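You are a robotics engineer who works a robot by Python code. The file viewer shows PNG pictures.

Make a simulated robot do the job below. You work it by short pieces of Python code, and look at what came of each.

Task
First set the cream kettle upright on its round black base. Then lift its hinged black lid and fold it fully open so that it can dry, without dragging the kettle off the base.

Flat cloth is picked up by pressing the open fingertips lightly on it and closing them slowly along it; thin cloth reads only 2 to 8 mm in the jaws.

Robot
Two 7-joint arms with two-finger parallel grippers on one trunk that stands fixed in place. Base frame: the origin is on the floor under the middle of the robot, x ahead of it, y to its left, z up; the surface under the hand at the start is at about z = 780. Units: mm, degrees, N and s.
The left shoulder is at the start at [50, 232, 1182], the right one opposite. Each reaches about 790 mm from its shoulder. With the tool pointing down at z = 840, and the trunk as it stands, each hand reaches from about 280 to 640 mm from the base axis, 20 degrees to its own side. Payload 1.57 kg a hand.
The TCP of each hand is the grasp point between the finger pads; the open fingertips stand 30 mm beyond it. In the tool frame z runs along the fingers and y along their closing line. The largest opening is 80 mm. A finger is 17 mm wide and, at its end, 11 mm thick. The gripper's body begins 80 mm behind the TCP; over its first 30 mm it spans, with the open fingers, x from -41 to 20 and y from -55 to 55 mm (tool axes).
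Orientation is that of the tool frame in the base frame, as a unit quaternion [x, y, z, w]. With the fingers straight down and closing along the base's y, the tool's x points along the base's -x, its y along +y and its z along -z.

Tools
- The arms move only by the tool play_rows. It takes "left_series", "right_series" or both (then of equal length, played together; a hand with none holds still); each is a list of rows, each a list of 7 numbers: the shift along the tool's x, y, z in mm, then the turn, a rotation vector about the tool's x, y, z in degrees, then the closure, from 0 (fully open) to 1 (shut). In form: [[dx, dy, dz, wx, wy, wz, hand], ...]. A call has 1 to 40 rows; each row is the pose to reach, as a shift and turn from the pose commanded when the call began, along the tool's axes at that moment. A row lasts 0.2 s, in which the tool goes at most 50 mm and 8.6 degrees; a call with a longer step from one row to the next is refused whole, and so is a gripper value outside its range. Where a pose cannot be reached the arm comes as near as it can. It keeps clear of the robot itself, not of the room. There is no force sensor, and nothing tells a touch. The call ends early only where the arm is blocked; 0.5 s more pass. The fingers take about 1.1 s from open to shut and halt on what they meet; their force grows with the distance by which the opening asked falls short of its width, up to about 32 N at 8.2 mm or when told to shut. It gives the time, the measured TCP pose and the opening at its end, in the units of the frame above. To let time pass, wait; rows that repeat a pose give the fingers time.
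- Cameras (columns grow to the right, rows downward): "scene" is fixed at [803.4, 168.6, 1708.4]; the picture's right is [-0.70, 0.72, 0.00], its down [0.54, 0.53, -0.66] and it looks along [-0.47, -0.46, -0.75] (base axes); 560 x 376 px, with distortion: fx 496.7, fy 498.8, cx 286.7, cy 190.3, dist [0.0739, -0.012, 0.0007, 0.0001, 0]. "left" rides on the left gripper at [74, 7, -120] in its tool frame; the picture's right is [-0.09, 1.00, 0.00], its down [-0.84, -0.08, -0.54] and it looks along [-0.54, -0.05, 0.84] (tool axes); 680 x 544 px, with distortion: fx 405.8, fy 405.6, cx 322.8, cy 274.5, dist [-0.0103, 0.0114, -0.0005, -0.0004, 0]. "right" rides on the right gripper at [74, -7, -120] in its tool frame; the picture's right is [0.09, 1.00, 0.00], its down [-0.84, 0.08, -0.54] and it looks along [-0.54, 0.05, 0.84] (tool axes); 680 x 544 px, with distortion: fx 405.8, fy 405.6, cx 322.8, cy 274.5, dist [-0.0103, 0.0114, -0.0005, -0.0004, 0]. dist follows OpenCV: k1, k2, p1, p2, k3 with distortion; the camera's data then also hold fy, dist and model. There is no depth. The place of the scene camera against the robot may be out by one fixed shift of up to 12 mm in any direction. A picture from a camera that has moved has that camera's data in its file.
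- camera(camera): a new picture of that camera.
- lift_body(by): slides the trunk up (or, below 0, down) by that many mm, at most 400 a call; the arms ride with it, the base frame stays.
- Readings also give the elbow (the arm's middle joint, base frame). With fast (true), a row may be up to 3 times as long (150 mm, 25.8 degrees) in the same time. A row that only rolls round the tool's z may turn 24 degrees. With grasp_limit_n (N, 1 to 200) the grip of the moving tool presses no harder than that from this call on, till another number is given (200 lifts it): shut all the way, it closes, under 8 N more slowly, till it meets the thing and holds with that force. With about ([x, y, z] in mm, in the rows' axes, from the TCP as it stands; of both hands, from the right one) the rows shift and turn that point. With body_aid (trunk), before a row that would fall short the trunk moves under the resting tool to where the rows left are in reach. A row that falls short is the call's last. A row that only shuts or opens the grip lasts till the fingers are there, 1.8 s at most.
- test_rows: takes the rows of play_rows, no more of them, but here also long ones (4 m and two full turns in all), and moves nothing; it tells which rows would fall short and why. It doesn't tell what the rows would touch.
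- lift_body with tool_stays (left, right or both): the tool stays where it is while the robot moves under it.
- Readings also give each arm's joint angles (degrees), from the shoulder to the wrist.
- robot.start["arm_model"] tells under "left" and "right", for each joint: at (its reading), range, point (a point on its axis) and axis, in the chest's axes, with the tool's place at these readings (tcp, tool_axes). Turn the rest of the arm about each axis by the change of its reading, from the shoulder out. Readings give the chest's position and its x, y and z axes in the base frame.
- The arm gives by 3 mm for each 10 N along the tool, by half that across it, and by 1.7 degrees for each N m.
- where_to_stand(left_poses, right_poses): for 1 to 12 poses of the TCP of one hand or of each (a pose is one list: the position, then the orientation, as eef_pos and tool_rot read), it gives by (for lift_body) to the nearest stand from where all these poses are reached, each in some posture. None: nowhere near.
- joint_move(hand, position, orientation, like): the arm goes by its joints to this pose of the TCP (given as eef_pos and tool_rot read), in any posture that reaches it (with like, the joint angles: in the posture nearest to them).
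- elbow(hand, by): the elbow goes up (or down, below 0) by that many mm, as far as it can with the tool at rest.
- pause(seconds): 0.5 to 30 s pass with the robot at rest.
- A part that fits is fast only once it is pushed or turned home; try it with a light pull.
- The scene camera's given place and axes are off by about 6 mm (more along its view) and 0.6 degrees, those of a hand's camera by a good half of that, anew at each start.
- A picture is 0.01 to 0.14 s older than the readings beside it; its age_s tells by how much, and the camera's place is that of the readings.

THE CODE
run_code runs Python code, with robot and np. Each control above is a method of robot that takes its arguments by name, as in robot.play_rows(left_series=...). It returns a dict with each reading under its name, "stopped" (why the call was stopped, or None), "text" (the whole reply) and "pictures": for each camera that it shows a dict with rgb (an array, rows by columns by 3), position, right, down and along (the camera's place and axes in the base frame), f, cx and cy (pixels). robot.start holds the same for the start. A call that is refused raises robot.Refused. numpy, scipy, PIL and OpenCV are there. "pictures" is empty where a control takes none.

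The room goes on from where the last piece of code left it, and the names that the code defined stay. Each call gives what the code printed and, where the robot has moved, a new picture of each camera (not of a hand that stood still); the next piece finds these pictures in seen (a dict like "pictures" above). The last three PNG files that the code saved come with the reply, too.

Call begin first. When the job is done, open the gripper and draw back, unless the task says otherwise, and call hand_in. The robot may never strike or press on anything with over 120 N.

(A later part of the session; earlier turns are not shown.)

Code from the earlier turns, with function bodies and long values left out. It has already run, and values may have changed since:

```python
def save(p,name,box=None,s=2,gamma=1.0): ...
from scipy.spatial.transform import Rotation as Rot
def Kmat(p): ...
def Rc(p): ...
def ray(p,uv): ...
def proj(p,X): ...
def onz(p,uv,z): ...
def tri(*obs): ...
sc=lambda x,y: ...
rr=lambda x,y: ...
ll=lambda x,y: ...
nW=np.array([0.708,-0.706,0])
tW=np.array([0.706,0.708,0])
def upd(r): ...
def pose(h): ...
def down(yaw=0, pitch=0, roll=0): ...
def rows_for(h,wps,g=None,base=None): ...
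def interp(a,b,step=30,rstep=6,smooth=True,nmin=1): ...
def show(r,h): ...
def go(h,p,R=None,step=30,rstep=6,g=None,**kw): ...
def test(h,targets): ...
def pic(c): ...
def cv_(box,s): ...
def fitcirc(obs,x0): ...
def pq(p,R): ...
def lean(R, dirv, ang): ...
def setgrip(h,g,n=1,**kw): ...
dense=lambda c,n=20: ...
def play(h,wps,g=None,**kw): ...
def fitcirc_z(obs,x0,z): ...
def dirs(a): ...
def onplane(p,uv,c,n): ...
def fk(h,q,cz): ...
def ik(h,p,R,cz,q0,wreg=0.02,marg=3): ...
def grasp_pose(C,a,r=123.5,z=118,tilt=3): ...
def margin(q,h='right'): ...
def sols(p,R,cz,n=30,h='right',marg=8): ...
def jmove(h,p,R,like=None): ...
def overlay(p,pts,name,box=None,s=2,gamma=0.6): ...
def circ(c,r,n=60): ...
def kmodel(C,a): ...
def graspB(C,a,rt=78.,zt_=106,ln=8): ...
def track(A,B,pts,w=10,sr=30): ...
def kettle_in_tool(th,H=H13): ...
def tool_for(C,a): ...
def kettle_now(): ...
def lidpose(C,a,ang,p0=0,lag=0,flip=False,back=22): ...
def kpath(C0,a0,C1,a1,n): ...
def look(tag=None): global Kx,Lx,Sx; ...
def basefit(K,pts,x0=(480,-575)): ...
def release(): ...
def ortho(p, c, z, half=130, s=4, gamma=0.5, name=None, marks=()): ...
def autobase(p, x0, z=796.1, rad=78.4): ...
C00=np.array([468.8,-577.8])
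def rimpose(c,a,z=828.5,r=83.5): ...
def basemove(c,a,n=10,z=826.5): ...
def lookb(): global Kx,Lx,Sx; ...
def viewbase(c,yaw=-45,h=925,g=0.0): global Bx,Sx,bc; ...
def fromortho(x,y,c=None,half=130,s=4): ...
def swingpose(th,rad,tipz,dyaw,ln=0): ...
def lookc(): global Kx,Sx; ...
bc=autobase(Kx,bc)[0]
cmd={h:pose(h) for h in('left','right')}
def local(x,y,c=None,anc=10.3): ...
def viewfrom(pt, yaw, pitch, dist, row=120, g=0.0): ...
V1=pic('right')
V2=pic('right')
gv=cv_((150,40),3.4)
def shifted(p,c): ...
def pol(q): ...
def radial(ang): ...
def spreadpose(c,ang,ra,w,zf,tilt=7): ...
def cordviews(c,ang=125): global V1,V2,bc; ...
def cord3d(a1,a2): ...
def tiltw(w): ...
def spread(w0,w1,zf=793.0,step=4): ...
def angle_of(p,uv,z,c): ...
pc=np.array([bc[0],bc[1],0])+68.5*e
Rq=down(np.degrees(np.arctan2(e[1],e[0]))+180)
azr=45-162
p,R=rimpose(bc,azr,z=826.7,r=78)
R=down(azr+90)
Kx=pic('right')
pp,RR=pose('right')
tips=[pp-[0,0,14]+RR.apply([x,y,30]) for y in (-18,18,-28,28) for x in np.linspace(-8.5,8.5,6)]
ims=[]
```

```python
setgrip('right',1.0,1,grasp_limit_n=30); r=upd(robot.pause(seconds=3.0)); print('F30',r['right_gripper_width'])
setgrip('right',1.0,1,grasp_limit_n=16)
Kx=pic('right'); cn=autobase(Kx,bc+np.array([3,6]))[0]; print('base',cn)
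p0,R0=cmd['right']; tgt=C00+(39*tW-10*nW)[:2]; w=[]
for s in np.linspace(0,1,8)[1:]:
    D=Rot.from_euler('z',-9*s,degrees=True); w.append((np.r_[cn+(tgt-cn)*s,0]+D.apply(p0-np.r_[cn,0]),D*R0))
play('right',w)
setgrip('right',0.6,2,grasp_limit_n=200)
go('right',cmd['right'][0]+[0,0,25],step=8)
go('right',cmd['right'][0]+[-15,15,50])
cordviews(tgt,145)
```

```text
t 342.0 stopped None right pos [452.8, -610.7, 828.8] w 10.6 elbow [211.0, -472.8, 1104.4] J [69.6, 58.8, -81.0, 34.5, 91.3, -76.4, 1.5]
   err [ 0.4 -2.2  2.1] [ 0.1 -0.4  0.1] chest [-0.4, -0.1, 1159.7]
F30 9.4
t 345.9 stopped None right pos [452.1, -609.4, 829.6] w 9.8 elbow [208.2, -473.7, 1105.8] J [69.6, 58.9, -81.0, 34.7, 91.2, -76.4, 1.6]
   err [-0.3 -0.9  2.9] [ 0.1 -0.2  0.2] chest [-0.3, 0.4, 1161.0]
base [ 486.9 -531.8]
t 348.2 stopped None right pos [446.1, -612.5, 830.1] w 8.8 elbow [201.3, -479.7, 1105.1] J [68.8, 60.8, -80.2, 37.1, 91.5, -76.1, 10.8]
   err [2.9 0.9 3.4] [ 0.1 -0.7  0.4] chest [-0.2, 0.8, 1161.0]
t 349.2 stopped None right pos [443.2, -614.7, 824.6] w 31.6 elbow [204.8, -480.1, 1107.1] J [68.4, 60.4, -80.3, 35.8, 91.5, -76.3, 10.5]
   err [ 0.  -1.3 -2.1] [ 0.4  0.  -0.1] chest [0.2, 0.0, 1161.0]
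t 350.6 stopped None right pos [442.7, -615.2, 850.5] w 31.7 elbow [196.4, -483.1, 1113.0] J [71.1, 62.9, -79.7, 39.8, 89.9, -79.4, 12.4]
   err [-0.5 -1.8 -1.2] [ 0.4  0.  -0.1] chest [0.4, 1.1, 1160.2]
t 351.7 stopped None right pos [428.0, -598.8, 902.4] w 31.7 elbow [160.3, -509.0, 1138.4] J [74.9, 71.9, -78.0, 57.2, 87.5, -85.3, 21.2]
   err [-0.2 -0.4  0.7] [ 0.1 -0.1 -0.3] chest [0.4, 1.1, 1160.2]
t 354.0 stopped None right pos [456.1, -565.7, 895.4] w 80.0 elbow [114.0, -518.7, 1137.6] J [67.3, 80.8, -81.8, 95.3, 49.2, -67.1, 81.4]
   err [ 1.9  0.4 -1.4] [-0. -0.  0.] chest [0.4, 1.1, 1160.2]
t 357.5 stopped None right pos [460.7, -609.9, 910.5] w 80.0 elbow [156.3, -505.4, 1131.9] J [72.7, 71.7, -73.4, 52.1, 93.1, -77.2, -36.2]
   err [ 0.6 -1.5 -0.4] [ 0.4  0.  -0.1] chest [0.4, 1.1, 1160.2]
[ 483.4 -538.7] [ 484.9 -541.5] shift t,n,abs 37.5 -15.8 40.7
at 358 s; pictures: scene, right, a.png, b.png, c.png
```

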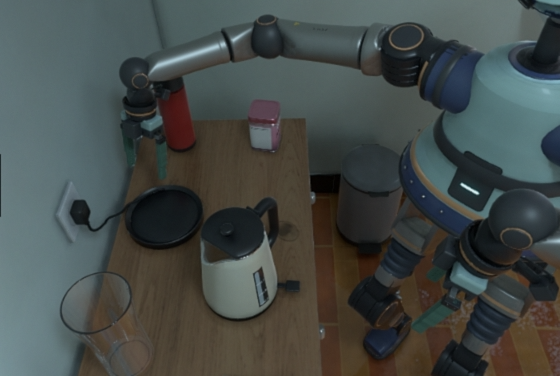

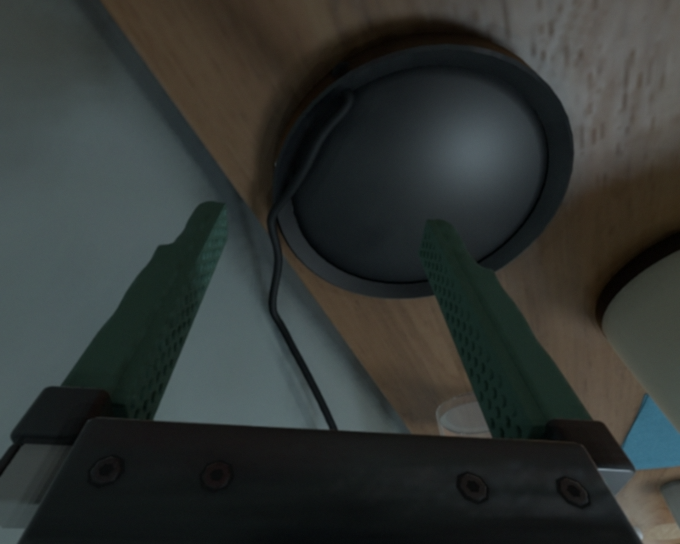

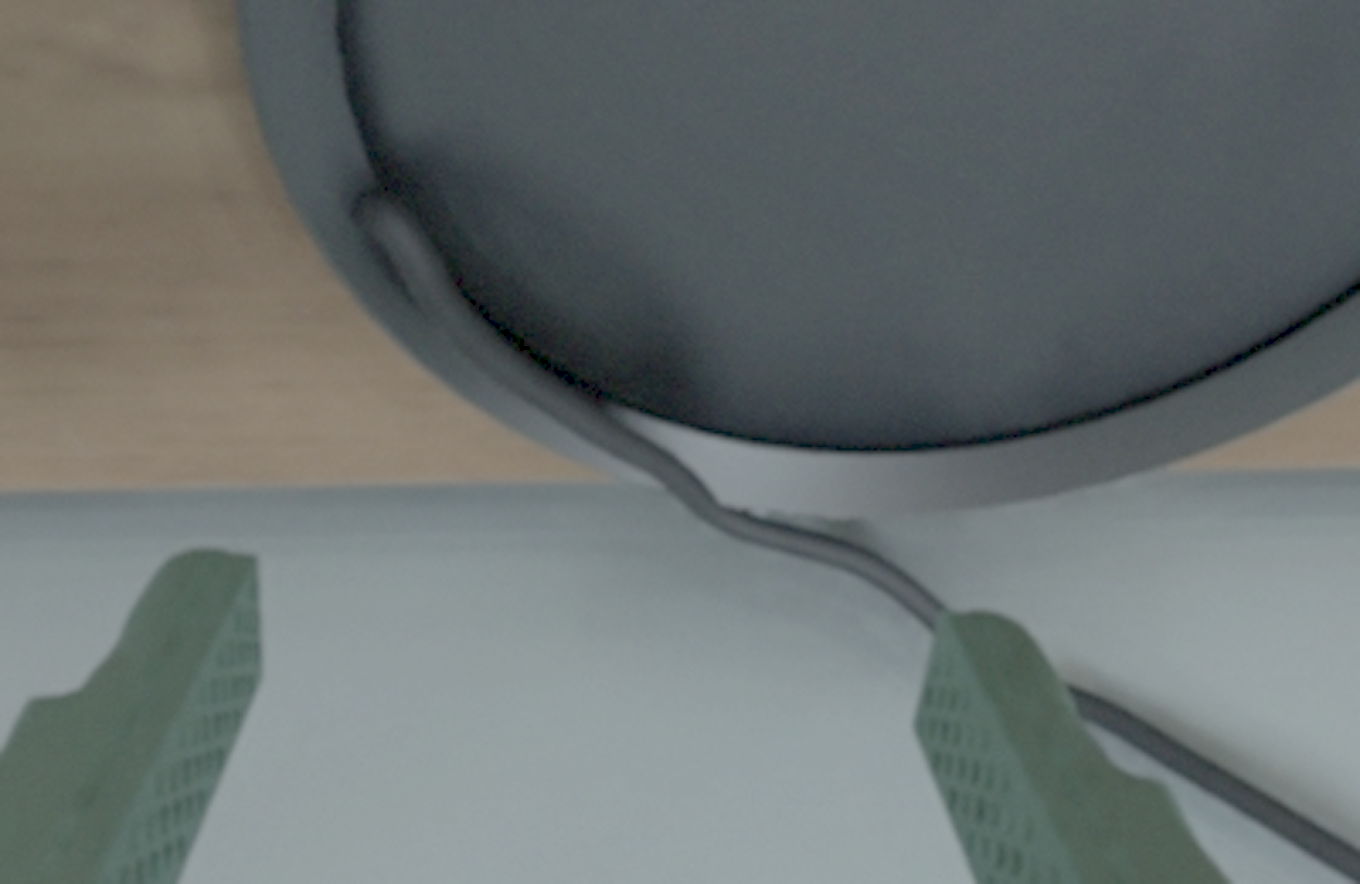

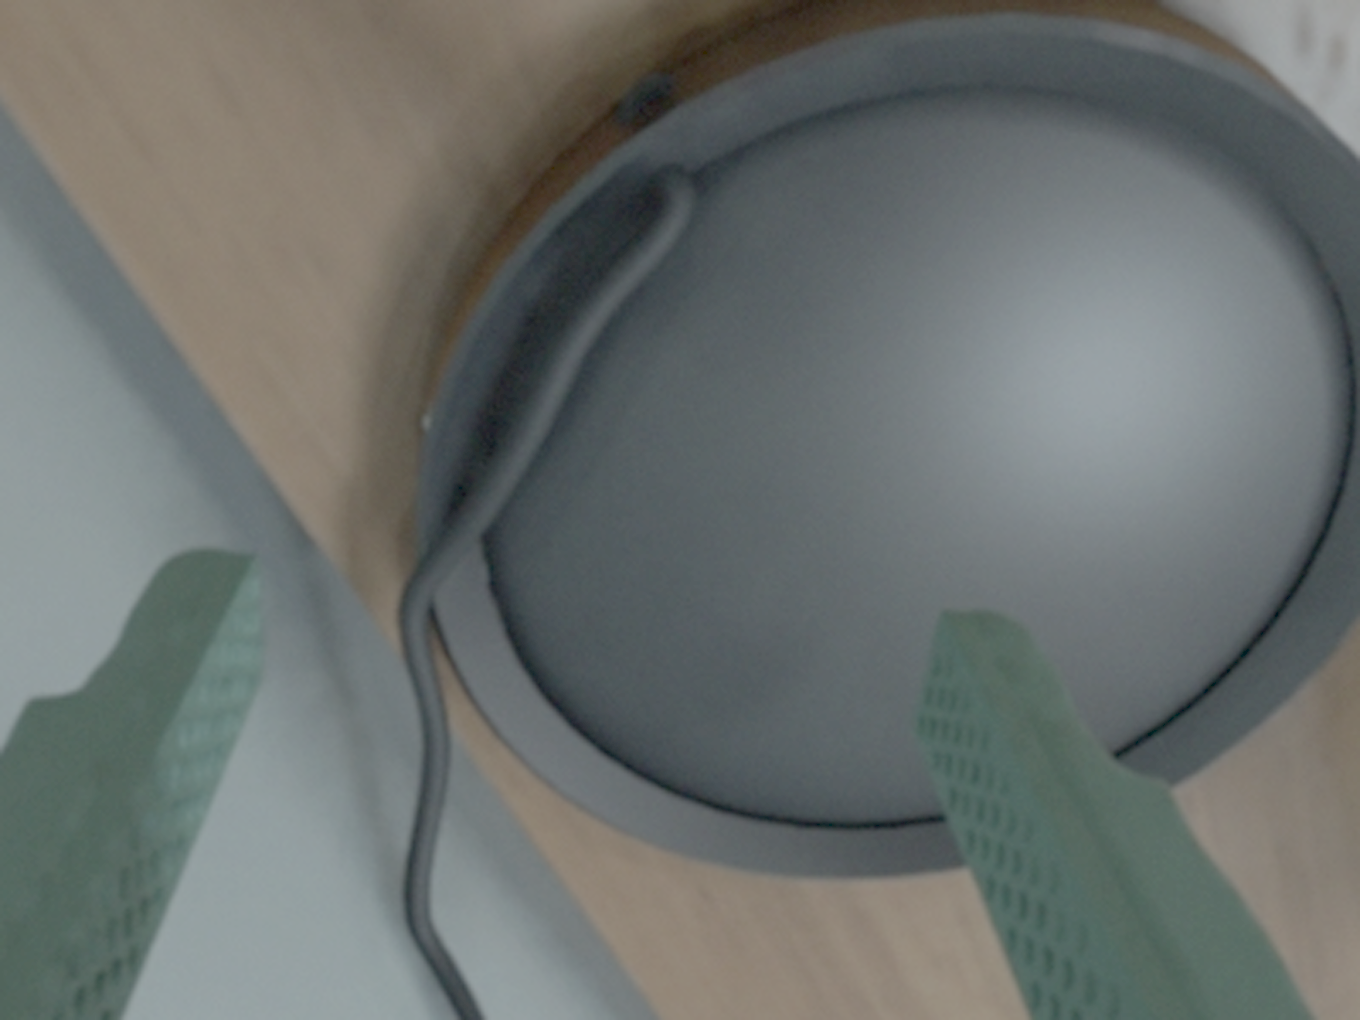

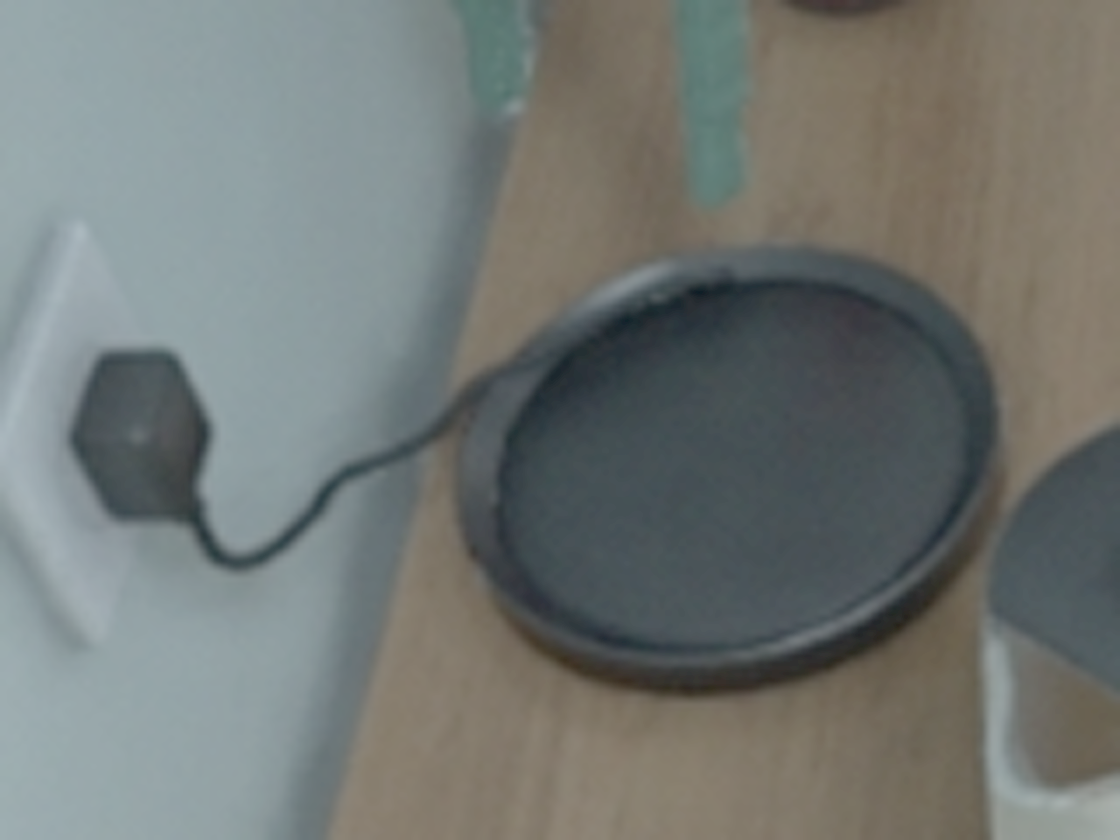

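```python
print(pol(onz(V2,gv(645,100),790)))
c3=cord3d([(365,208),(385,212),(415,265),(450,325),(510,372),(580,415),(650,458),(720,517),(850,560)],[(672,182),(682,200),(660,240),(605,300),(565,370),(525,450),(480,520),(425,585),(413,630),(432,720)])
save(V1,'a.png',(150,40,550,300),3.4,0.45); save(V2,'b.png',(150,40,550,340),3.4,0.45); save(pic('scene'),'c.png',None,2.5,0.7)
```

```text
t -86.6 n 13.4 r 87.7 ang 171.2 z 790.0
t -77.4 n 12.7 r 78.4 ang 170.6 z 802.7 [0.0, 0.0]
t -74.6 n 13.4 r 75.8 ang 169.8 z 802.9 [0.0, 0.0]
t -71.4 n 19.9 r 74.1 ang 164.4 z 806.4 [0.0, 0.0]
t -67.9 n 29.2 r 73.9 ang 156.7 z 809.2 [0.1, 0.1]
t -60.4 n 39.3 r 72.0 ang 146.9 z 809.8 [0.0, 0.0]
t -50.7 n 50.8 r 71.8 ang 134.9 z 809.2 [0.0, 0.0]
t -40.2 n 65.4 r 76.8 ang 121.6 z 807.2 [0.0, 0.0]
t -28.5 n 83.9 r 88.7 ang 108.8 z 806.8 [0.0, 0.0]
t -4.5 n 94.6 r 94.8 ang 92.7 z 809.3 [0.2, 0.2]
at 358 s; pictures: a.png, b.png, c.png
```

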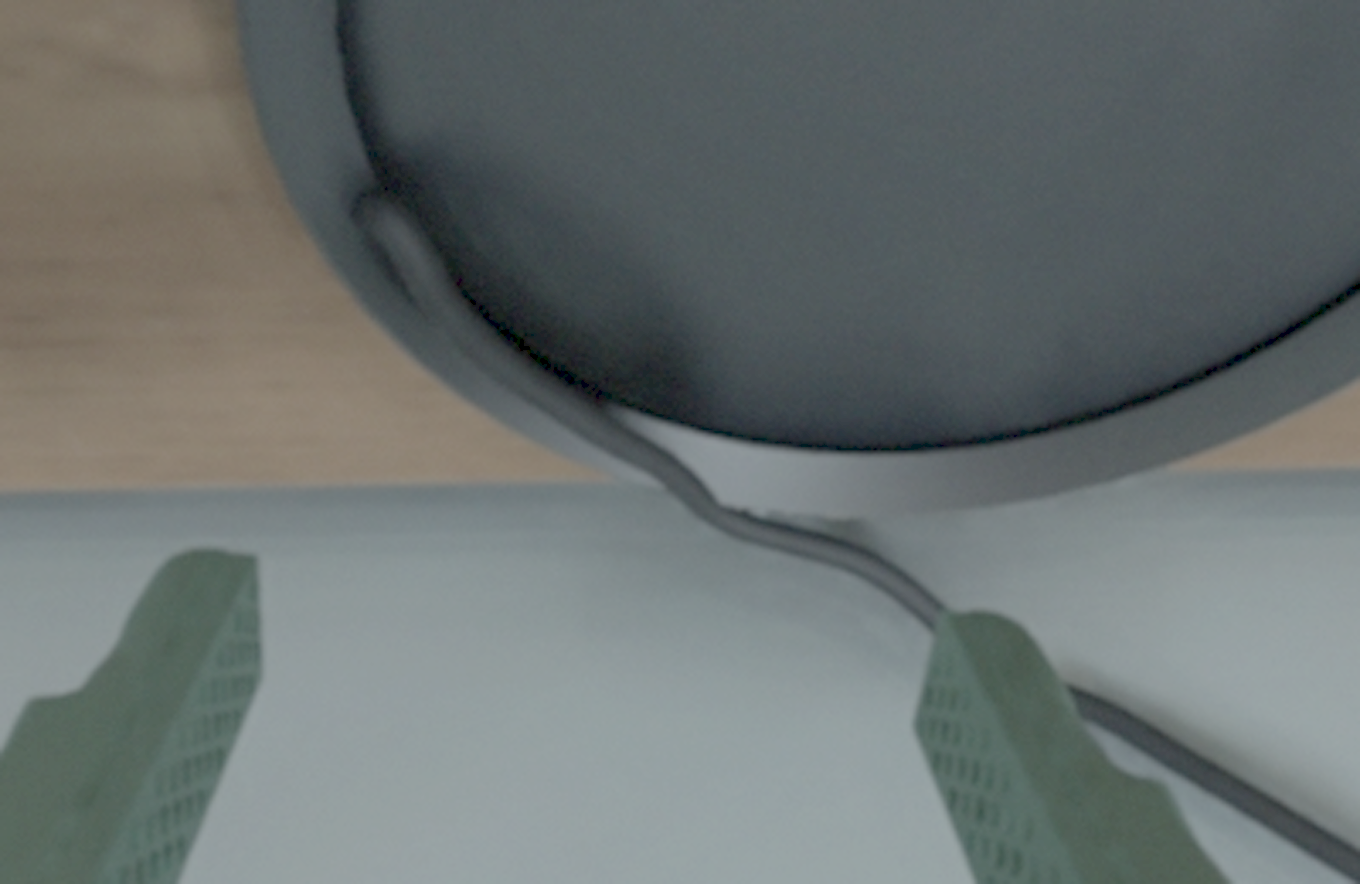

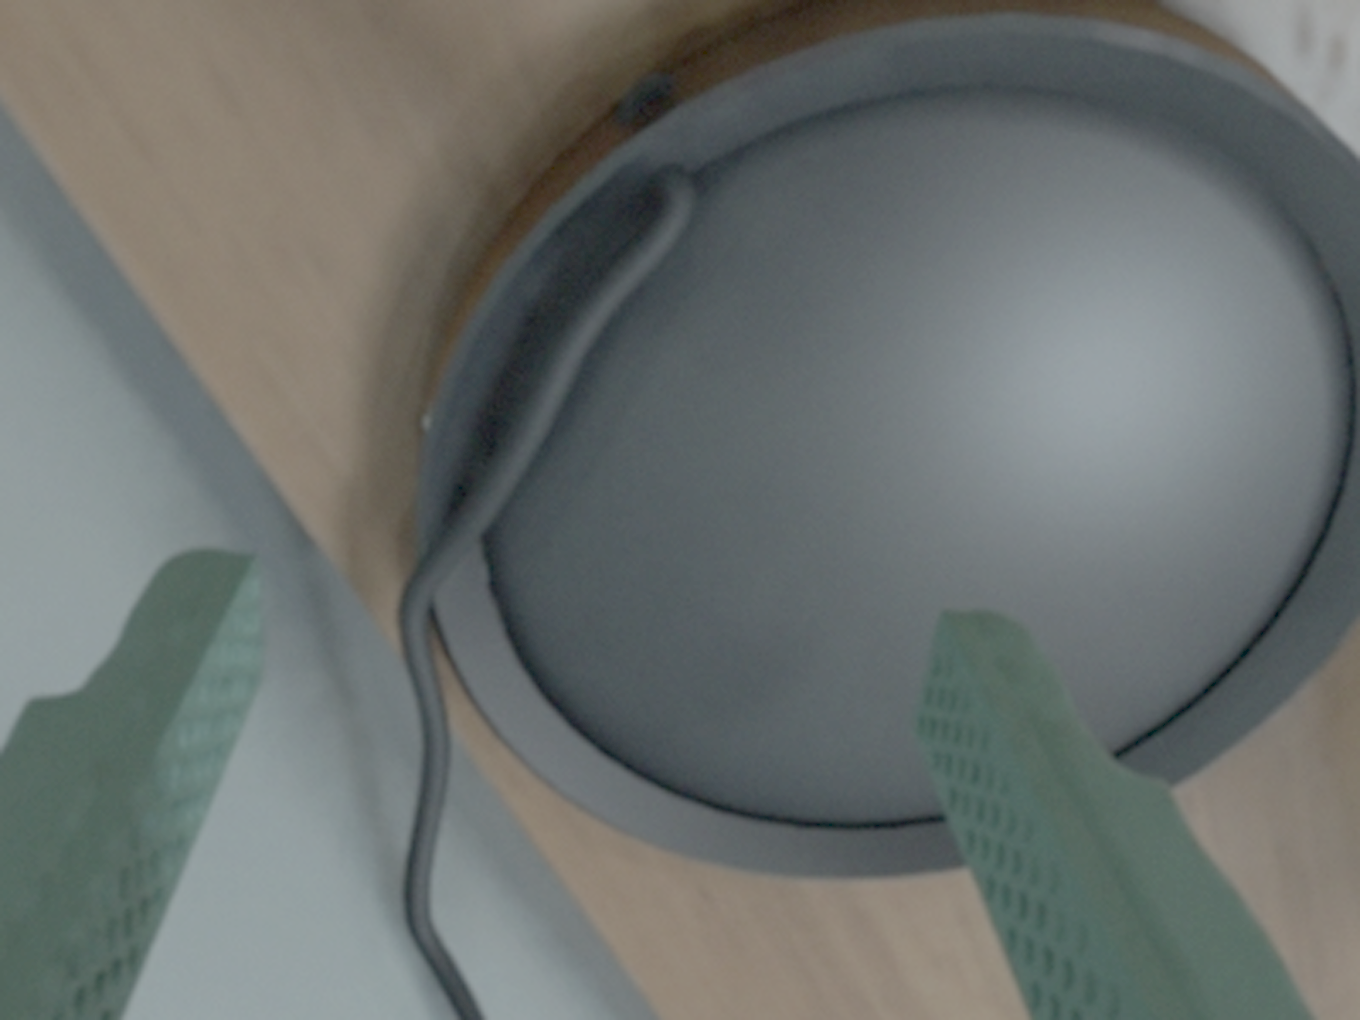

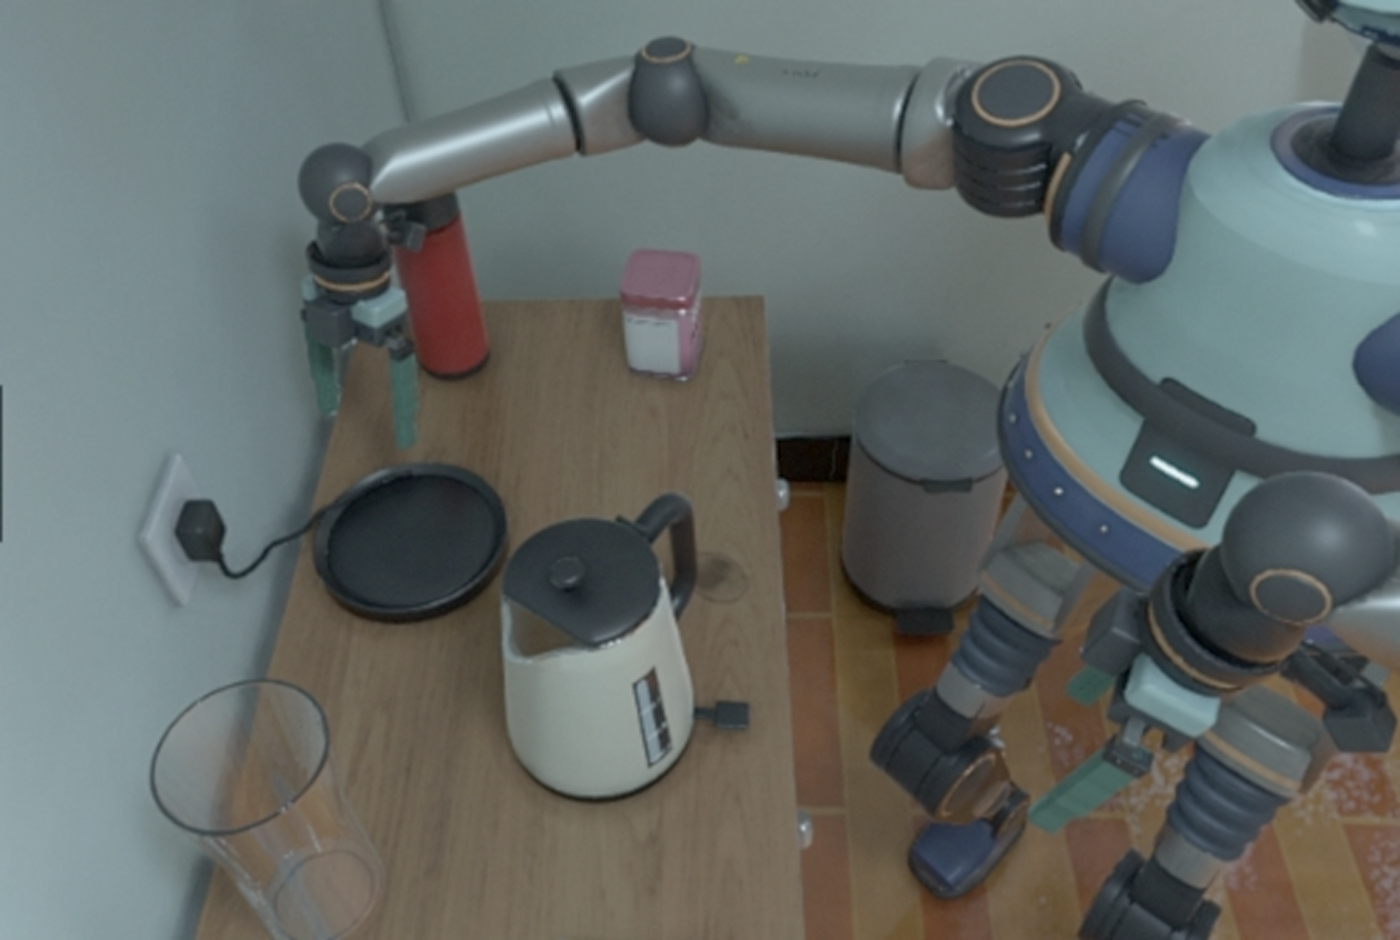

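```python
def pinchpose(c,az,ztip=798.0,r=84.0,ln=7):
    u,v=dirs(az); R=down(az+90,ln); tip=np.array([c[0],c[1],0])+r*u+[0,0,ztip]
    return tip-30*R.apply([0,0,1]),R
az=45-145
p,R=pinchpose(bc,az,798.3)
print(p, 'n of tcp',p@nW, 'body corner n',max((p+R.apply([x,y,-80]))@nW for x in(-41,20) for y in(-55,55)))
print(test('right',[(p+[0,0,45],R),(p,R)]))
go('right',p+[0,0,45],R,g=0.42)
setgrip('right',0.42,1)
K=pic('right')
tips=[p+R.apply([x,y,30]) for x in np.linspace(-8.5,8.5,5) for y in(-34,-23,23,34)]
overlay(K,[np.array(tips),circ([*bc,796],78.4)],'a.png',None,2,0.5)
```

```text
[ 466.  -622.2  828.1] n of tcp 769.152497968857 body corner n 826.0005291025817
4 every row is in reach
{'stopped': None, 'text': 'every row is in reach', 'every row is in reach': '', 'pictures': {}}
t 359.2 stopped None right pos [466.4, -622.8, 872.9] w 45.9 elbow [188.0, -488.9, 1120.2] J [71.2, 64.5, -74.9, 42.5, 87.5, -76.0, -13.0]
   err [ 0.4 -0.6 -0.2] [-0.1 -0.  -0. ] chest [0.3, 1.1, 1160.2]
t 359.4 stopped None right pos [466.5, -622.9, 872.8] w 45.9 elbow [188.0, -488.9, 1120.2] J [71.2, 64.6, -74.9, 42.6, 87.5, -75.9, -13.0]
   err [ 0.5 -0.7 -0.3] [-0.1 -0.  -0. ] chest [0.5, 1.1, 1160.2]
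at 359 s; pictures: scene, right, a.png
```

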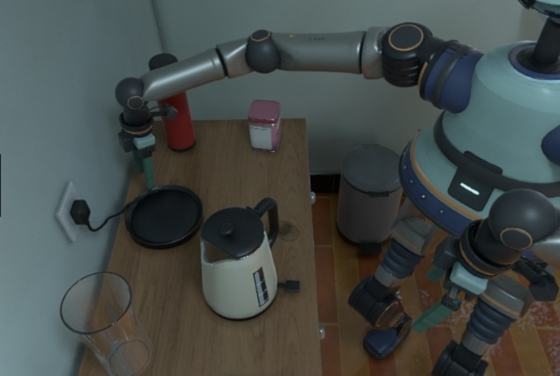

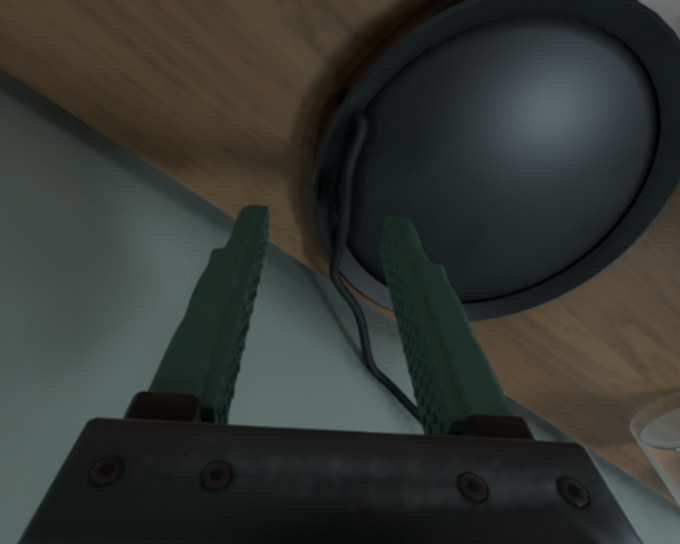

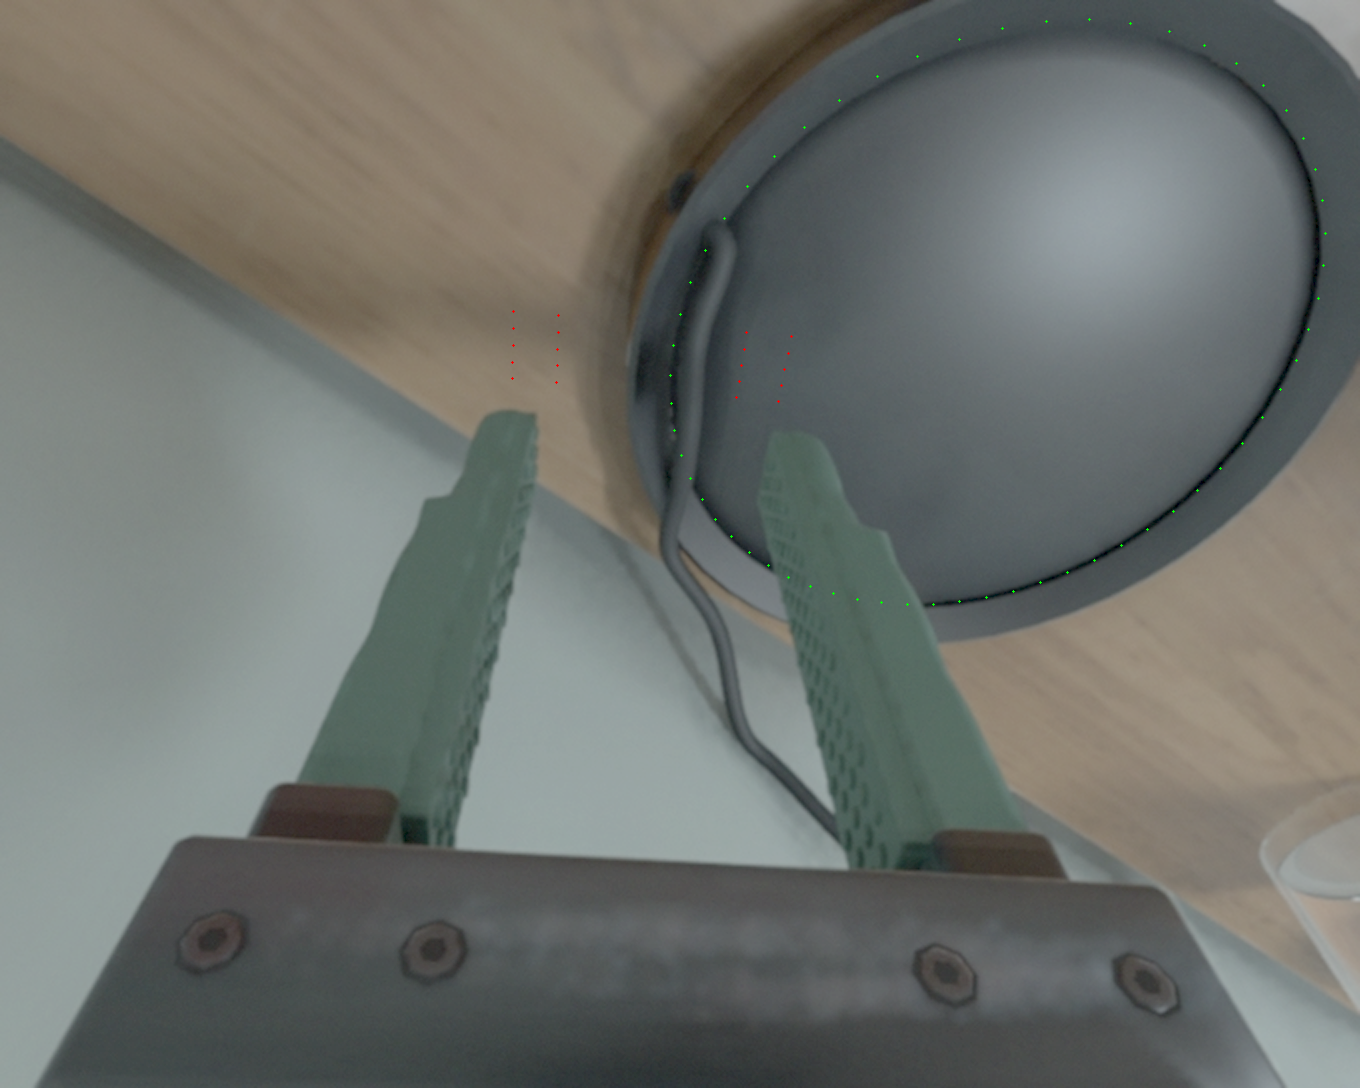

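```python
go('right',p+[0,0,12],step=15)
go('right',p,step=6)
play('right',[cmd['right']]*6,[0.5,0.58,0.66,0.73,0.8,0.85],grasp_limit_n=14)
setgrip('right',1.0,2,grasp_limit_n=14)
K=pic('right'); save(K,'a.png',(170,40,570,400),3.2,0.45)
```

```text
t 360.4 stopped None right pos [466.0, -623.6, 840.3] w 45.9 elbow [192.7, -483.4, 1103.1] J [67.0, 61.7, -74.1, 38.0, 88.8, -72.0, -15.4]
   err [ 0.  -1.4  0.2] [ 0.  -0.1 -0. ] chest [0.4, 1.0, 1160.2]
t 361.2 stopped None right pos [466.1, -623.4, 827.4] w 45.9 elbow [198.8, -480.6, 1100.3] J [65.6, 60.6, -73.8, 35.9, 89.3, -70.6, -16.6]
   err [ 0.1 -1.2 -0.7] [-0.1 -0.   0.1] chest [0.4, 1.1, 1160.2]
t 363.7 stopped None right pos [465.1, -624.5, 828.3] w 13.0 elbow [198.8, -480.6, 1100.3] J [65.5, 60.7, -73.7, 36.0, 89.3, -70.7, -16.6]
   err [-0.9 -2.3  0.2] [-0.1 -0.   0.1] chest [0.2, 1.3, 1160.2]
t 369.1 stopped None right pos [465.6, -624.2, 828.2] w 9.5 elbow [198.8, -480.6, 1100.3] J [65.6, 60.6, -73.8, 36.1, 89.1, -70.7, -16.4]
   err [-0.4 -2.   0.1] [-0.4  0.   0.1] chest [0.2, 1.2, 1160.2]
at 369 s; pictures: scene, right, a.png
```

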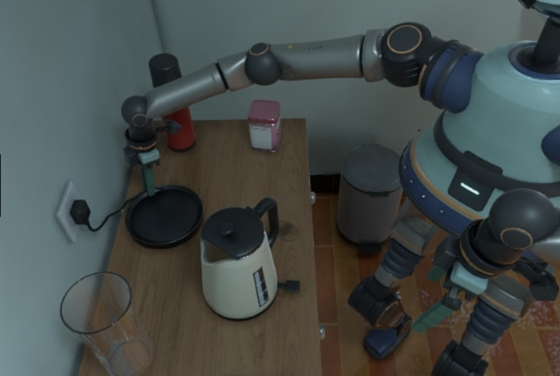

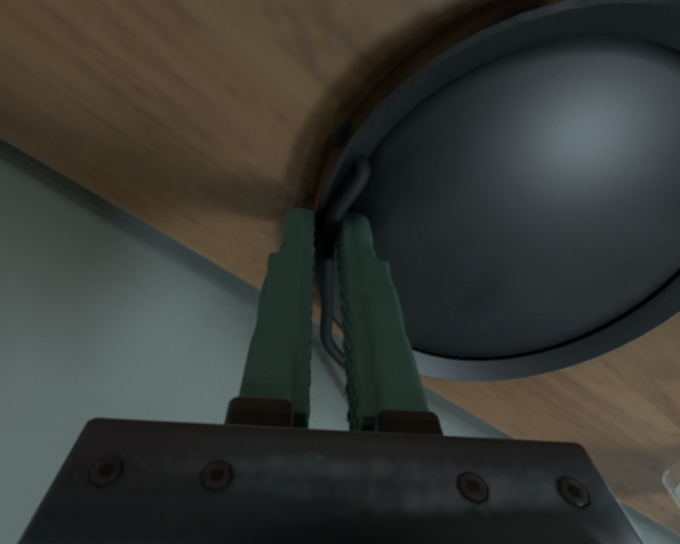

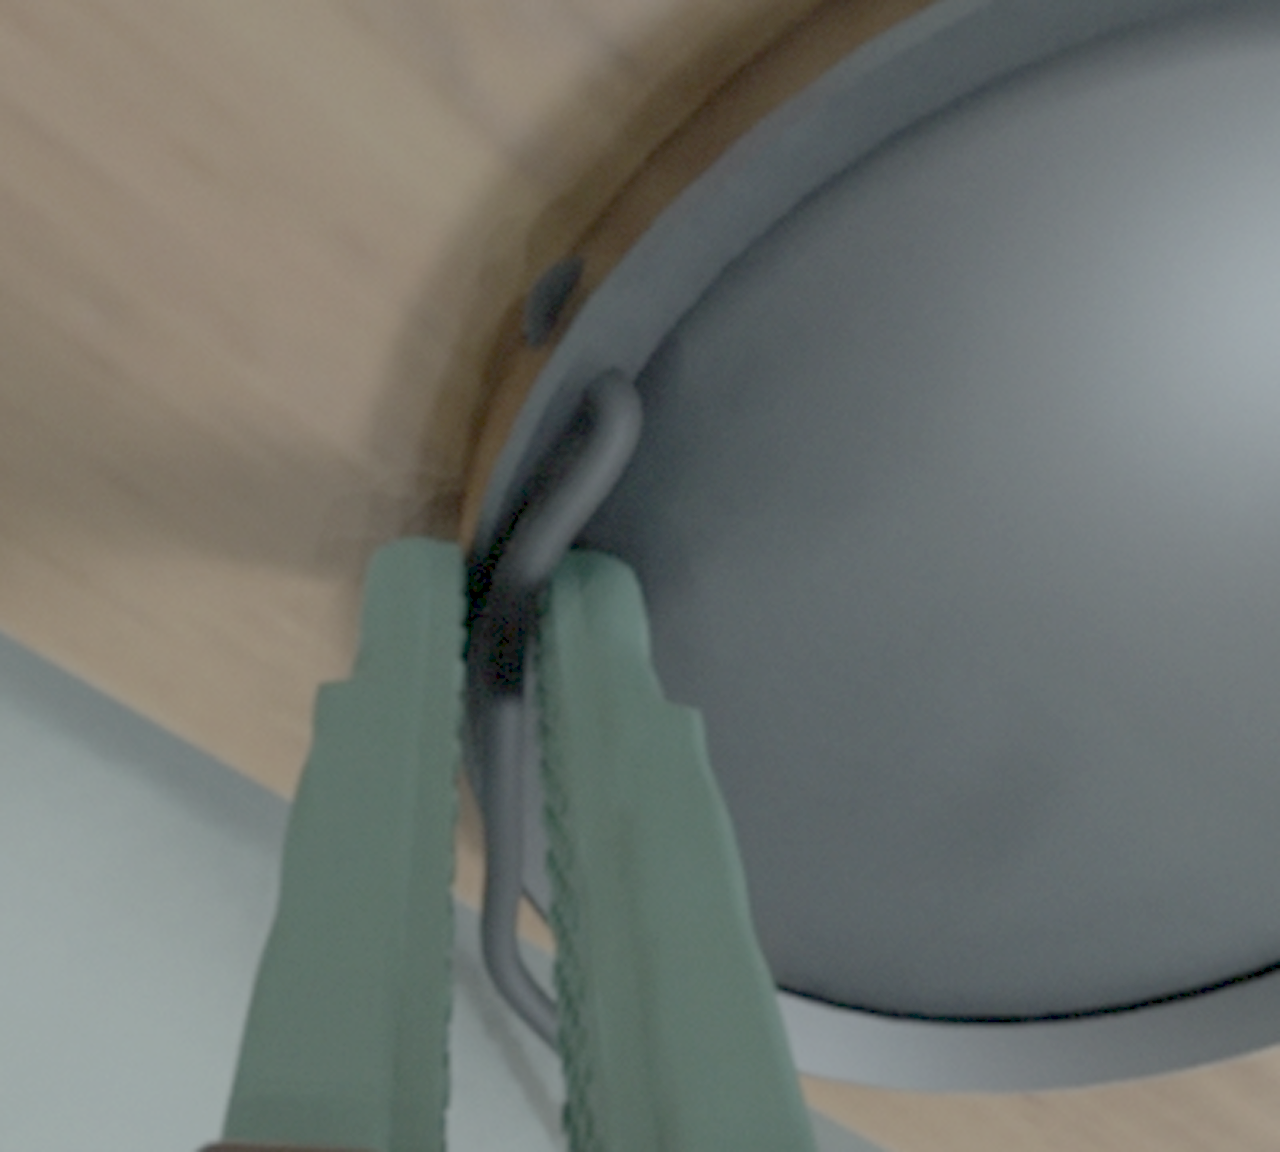

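```python
o=autobase(K,bc); print(o, (np.r_[o[0]-C00,0])@tW,(np.r_[o[0]-C00,0])@nW)
gk=cv_((170,40),3.2); bsave=bc.copy(); bc=o[0]; print(pol(onz(K,gk(552,300),790))); bc=bsave
c1=bc+(6*nW+0.5*tW)[:2]
w=[pinchpose(bc+(c1-bc)*s,az-4*s,798.3) for s in np.linspace(0,1,7)[1:]]
pe,Re=w[-1]; print('body corner n',max((pe+Re.apply([x,y,-80]))@nW for x in(-41,20) for y in(-55,55)))
play('right',w,1.0,grasp_limit_n=14)
upd(robot.pause(seconds=6))
K=pic('right'); o=autobase(K,c1); bc=o[0]; print(o,(np.r_[o[0]-C00,0])@tW,(np.r_[o[0]-C00,0])@nW)
save(K,'a.png',(170,40,570,400),3.2,0.45)
```

```text
(array([ 480.5, -543.4]), 49, np.float64(0.48279429077736324)) 32.635948381408916 -15.971343856017358
t -84.3 n 16.7 r 85.9 ang 168.8 z 790.0
body corner n 824.8906263408312
t 373.0 stopped None right pos [465.5, -625.9, 828.6] w 9.2 elbow [198.8, -476.8, 1097.5] J [65.5, 60.7, -73.5, 36.3, 88.7, -70.6, -12.4]
   err [ 0.6 -1.3  0.5] [ 0.  -0.   0.2] chest [0.3, 1.4, 1160.2]
(array([ 481.7, -543.3]), 41, np.float64(0.423771213318787)) 33.50036678300876 -15.240195621607644
at 379 s; pictures: scene, right, a.png
```

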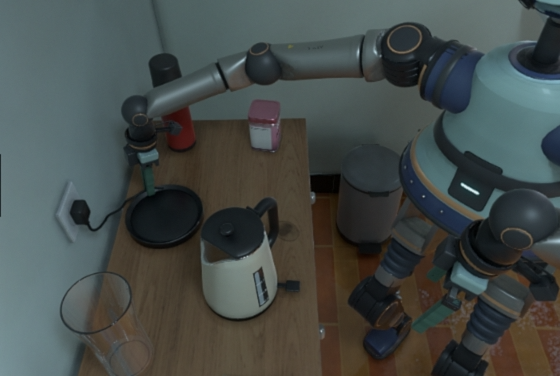

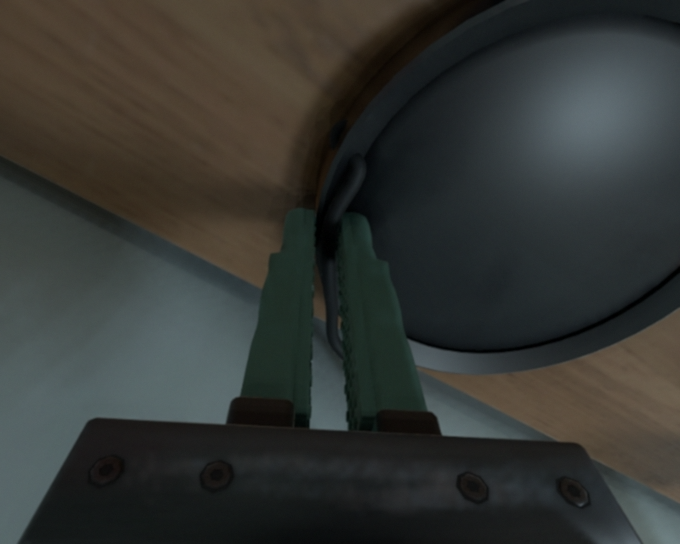

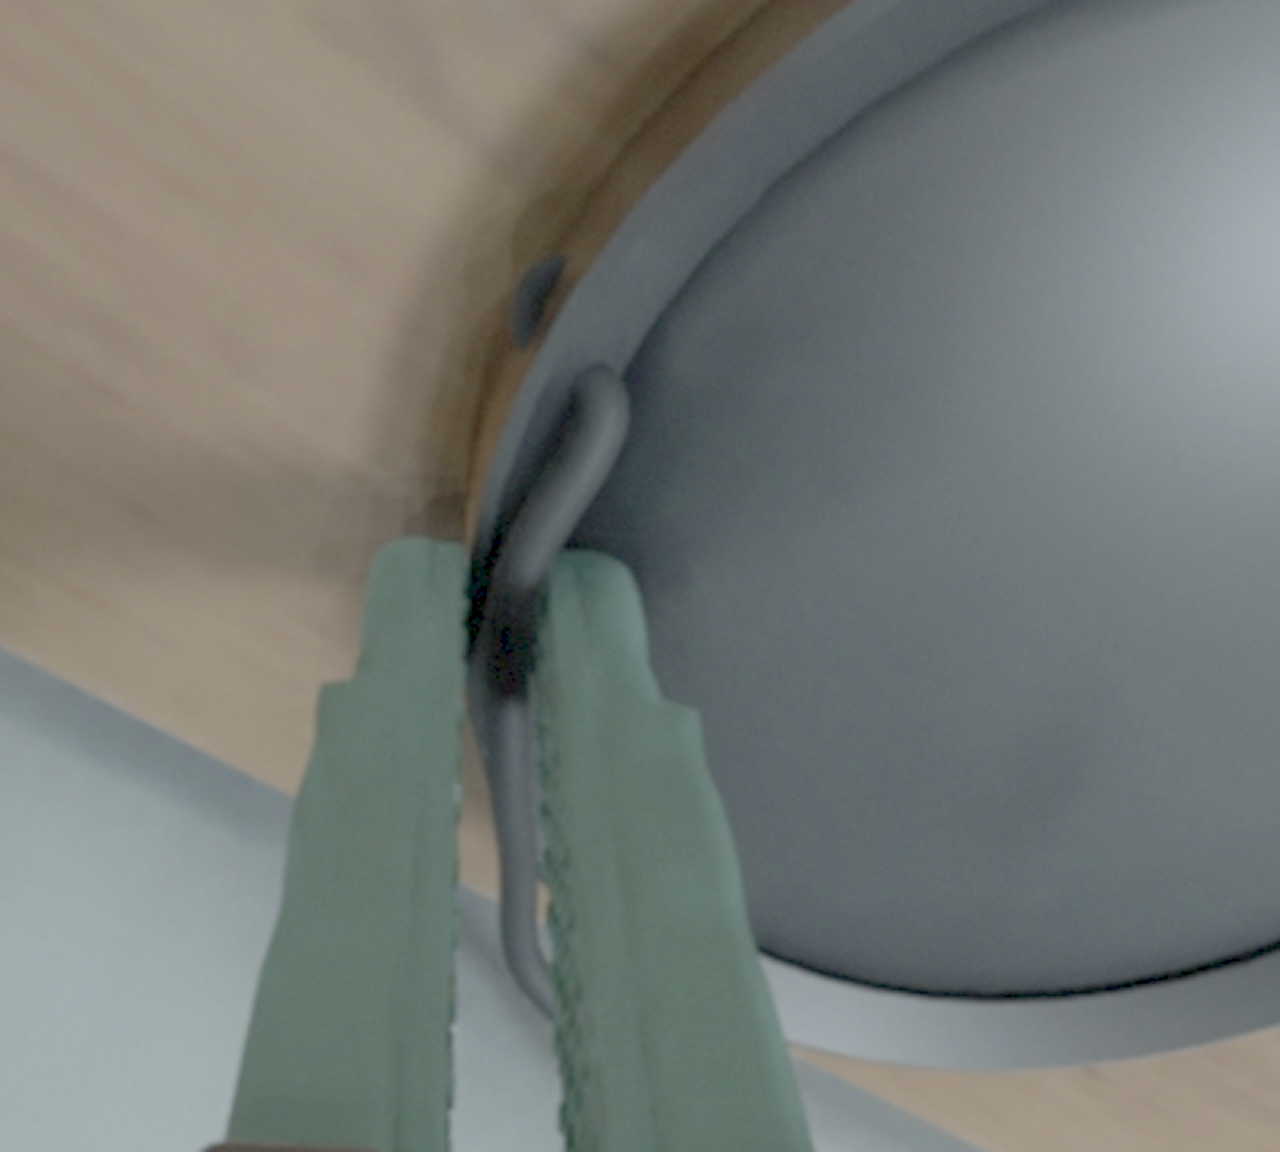

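```python
def bstate(K,guess):
    global bc
    o=autobase(K,guess); bc=o[0]; d=np.r_[bc-C00,0]; print('base',bc,o[1],'t %.1f n %.1f abs %.1f'%(d@tW,d@nW,np.linalg.norm(d)))
p0,R0=cmd['right']; tip0=p0+R0.apply([0,0,30])
setgrip('right',1.0,1,grasp_limit_n=24)
w=[]
for s in np.linspace(0,1,8)[1:]:
    R_=Rot.from_euler('z',-7*s,degrees=True)*R0; tip=tip0+s*(2.5*tW+4*nW); w.append((tip-R_.apply([0,0,30]),R_))
play('right',w,1.0)
K=pic('right'); bstate(K,bc+[4,0]); save(K,'a.png',(170,40,570,400),3.2,0.45)
```

```text
t 379.5 stopped None right pos [463.6, -624.2, 827.5] w 8.6 elbow [198.4, -480.1, 1099.1] J [65.4, 60.9, -73.4, 36.4, 89.0, -70.6, -12.5]
   err [-1.3  0.4 -0.6] [ 0.1 -0.2  0.1] chest [0.4, 1.1, 1160.1]
t 381.2 stopped None right pos [469.3, -626.5, 829.0] w 4.7 elbow [202.3, -475.0, 1097.5] J [66.2, 59.4, -73.6, 34.5, 87.3, -70.7, -5.7]
   err [-0.3 -1.3  0.9] [-0.3 -0.2  0.2] chest [0.3, 1.1, 1160.1]
base [ 484.2 -540.5] 44 t 37.2 n -15.5 abs 40.3
at 381 s; pictures: scene, right, a.png
```

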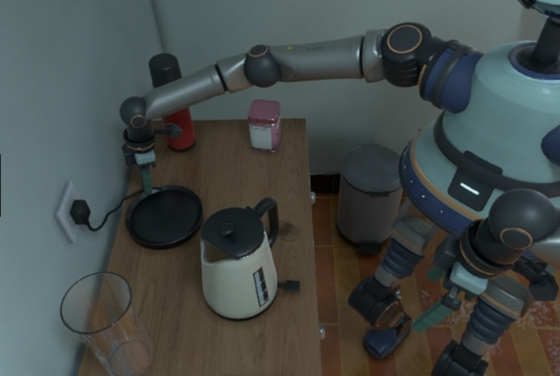

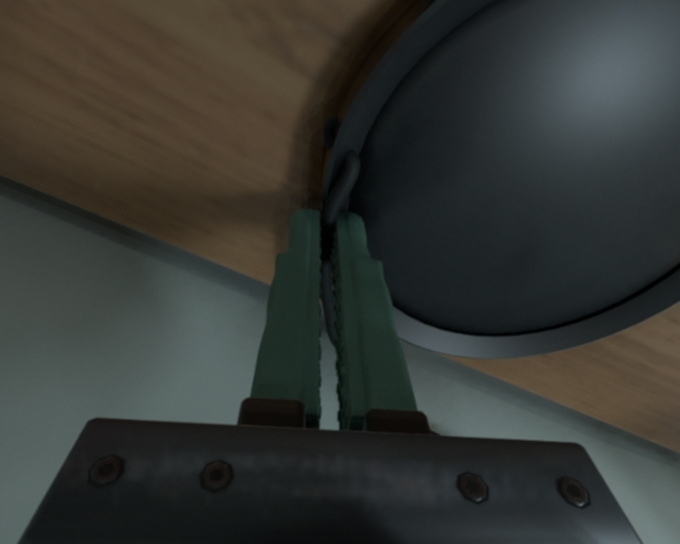

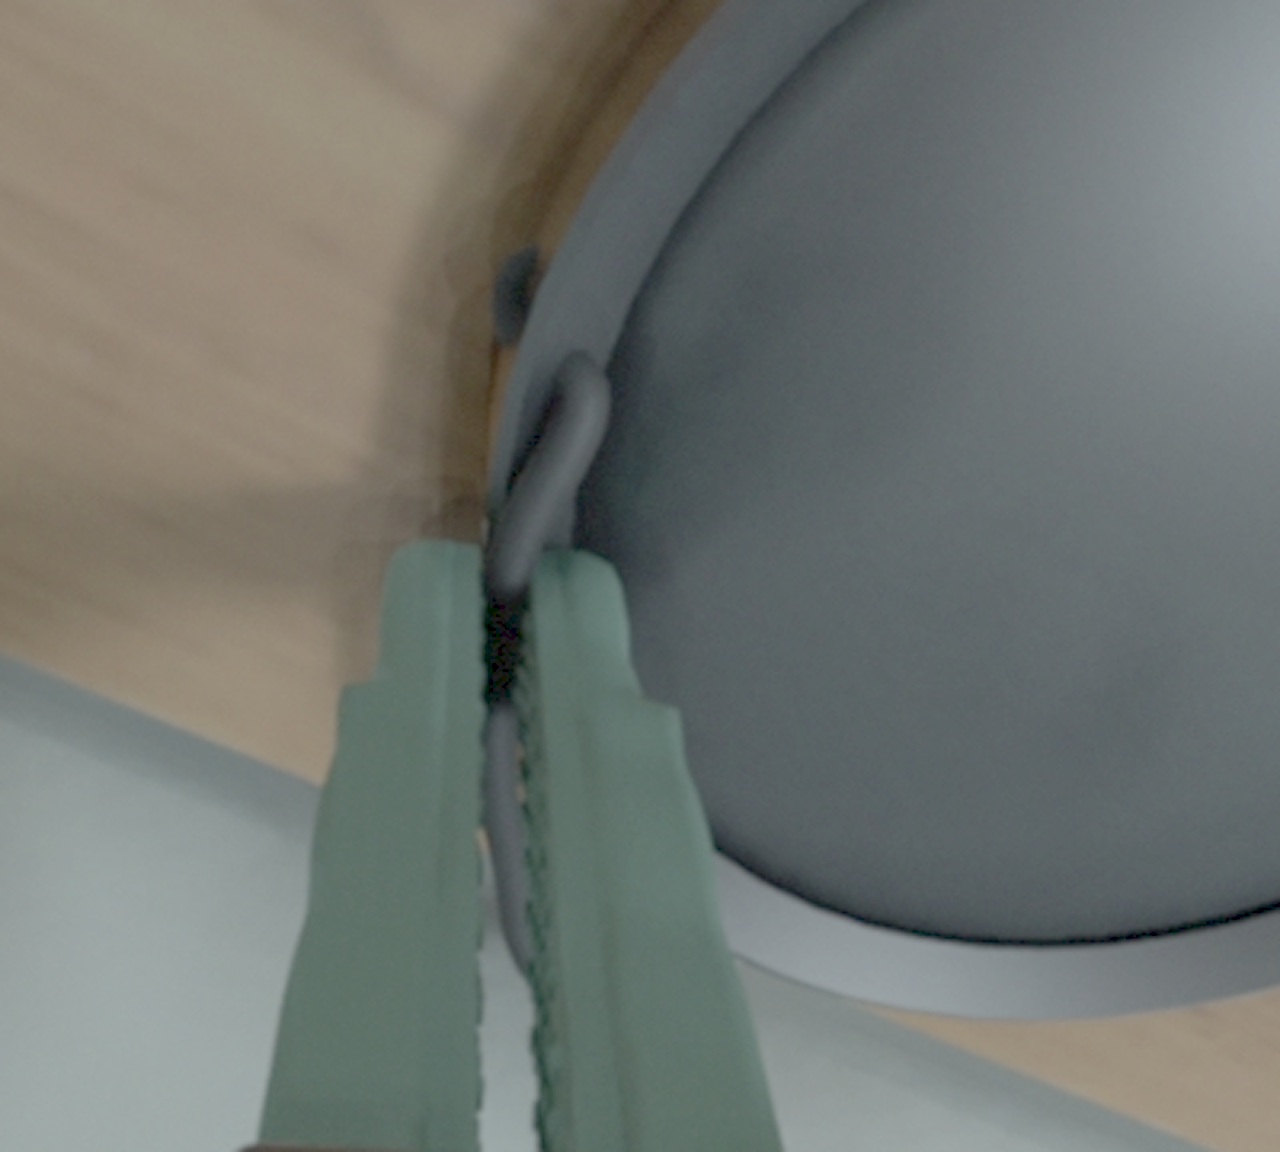

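```python
print(pol(onz(K,gk(515,297),790)))
setgrip('right',0.8,2,grasp_limit_n=200)
setgrip('right',0.7,2)
p,R=cmd['right']
go('right',p+[0,0,14],step=7)
go('right',p+[0,0,60],step=25)
cordviews(bc,135)
```

```text
t -85.4 n 21.0 r 87.9 ang 166.2 z 790.0
t 381.9 stopped None right pos [468.9, -626.7, 829.0] w 16.0 elbow [203.5, -477.4, 1098.1] J [66.2, 59.3, -73.6, 34.5, 87.3, -70.7, -5.6]
   err [-0.7 -1.5  0.9] [-0.2 -0.2  0.2] chest [0.4, 1.2, 1160.2]
t 382.7 stopped None right pos [469.0, -626.9, 828.3] w 24.1 elbow [203.5, -477.4, 1098.1] J [66.0, 59.3, -73.5, 34.4, 87.4, -70.6, -5.8]
   err [-0.6 -1.7  0.2] [-0.2 -0.2  0.2] chest [0.4, 1.2, 1160.2]
t 383.6 stopped None right pos [469.9, -627.2, 841.6] w 24.1 elbow [200.8, -477.8, 1104.9] J [67.4, 60.5, -73.3, 36.3, 86.5, -72.3, -4.8]
   err [ 0.3 -2.  -0.5] [-0.2 -0.1  0.2] chest [0.4, 1.1, 1160.2]
t 384.6 stopped None right pos [469.6, -625.4, 888.7] w 24.0 elbow [190.5, -490.7, 1127.5] J [73.7, 64.3, -75.7, 42.5, 85.7, -77.4, -1.7]
   err [-0.  -0.2  0.6] [-0.2 -0.1  0.1] chest [0.0, -0.3, 1161.2]
t 387.0 stopped None right pos [460.2, -566.5, 897.3] w 79.9 elbow [118.3, -519.4, 1135.5] J [65.0, 79.7, -78.8, 94.3, 49.1, -67.6, 80.7]
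   err [ 0.3 -2.   0.5] [ 0.  -0.   0.2] chest [0.0, -0.3, 1161.2]
t 390.7 stopped None right pos [465.8, -606.2, 911.3] w 79.9 elbow [163.3, -502.9, 1132.8] J [75.3, 70.6, -76.7, 51.0, 93.9, -76.7, -35.9]
   err [-0.   0.6  0.4] [ 0.2 -0.  -0.2] chest [-0.3, -0.4, 1161.0]
[ 484.2 -543. ] [ 485.1 -545.2] shift t,n,abs 35.0 -12.6 37.3
at 391 s; pictures: scene, right, a.png, b.png, c.png
```

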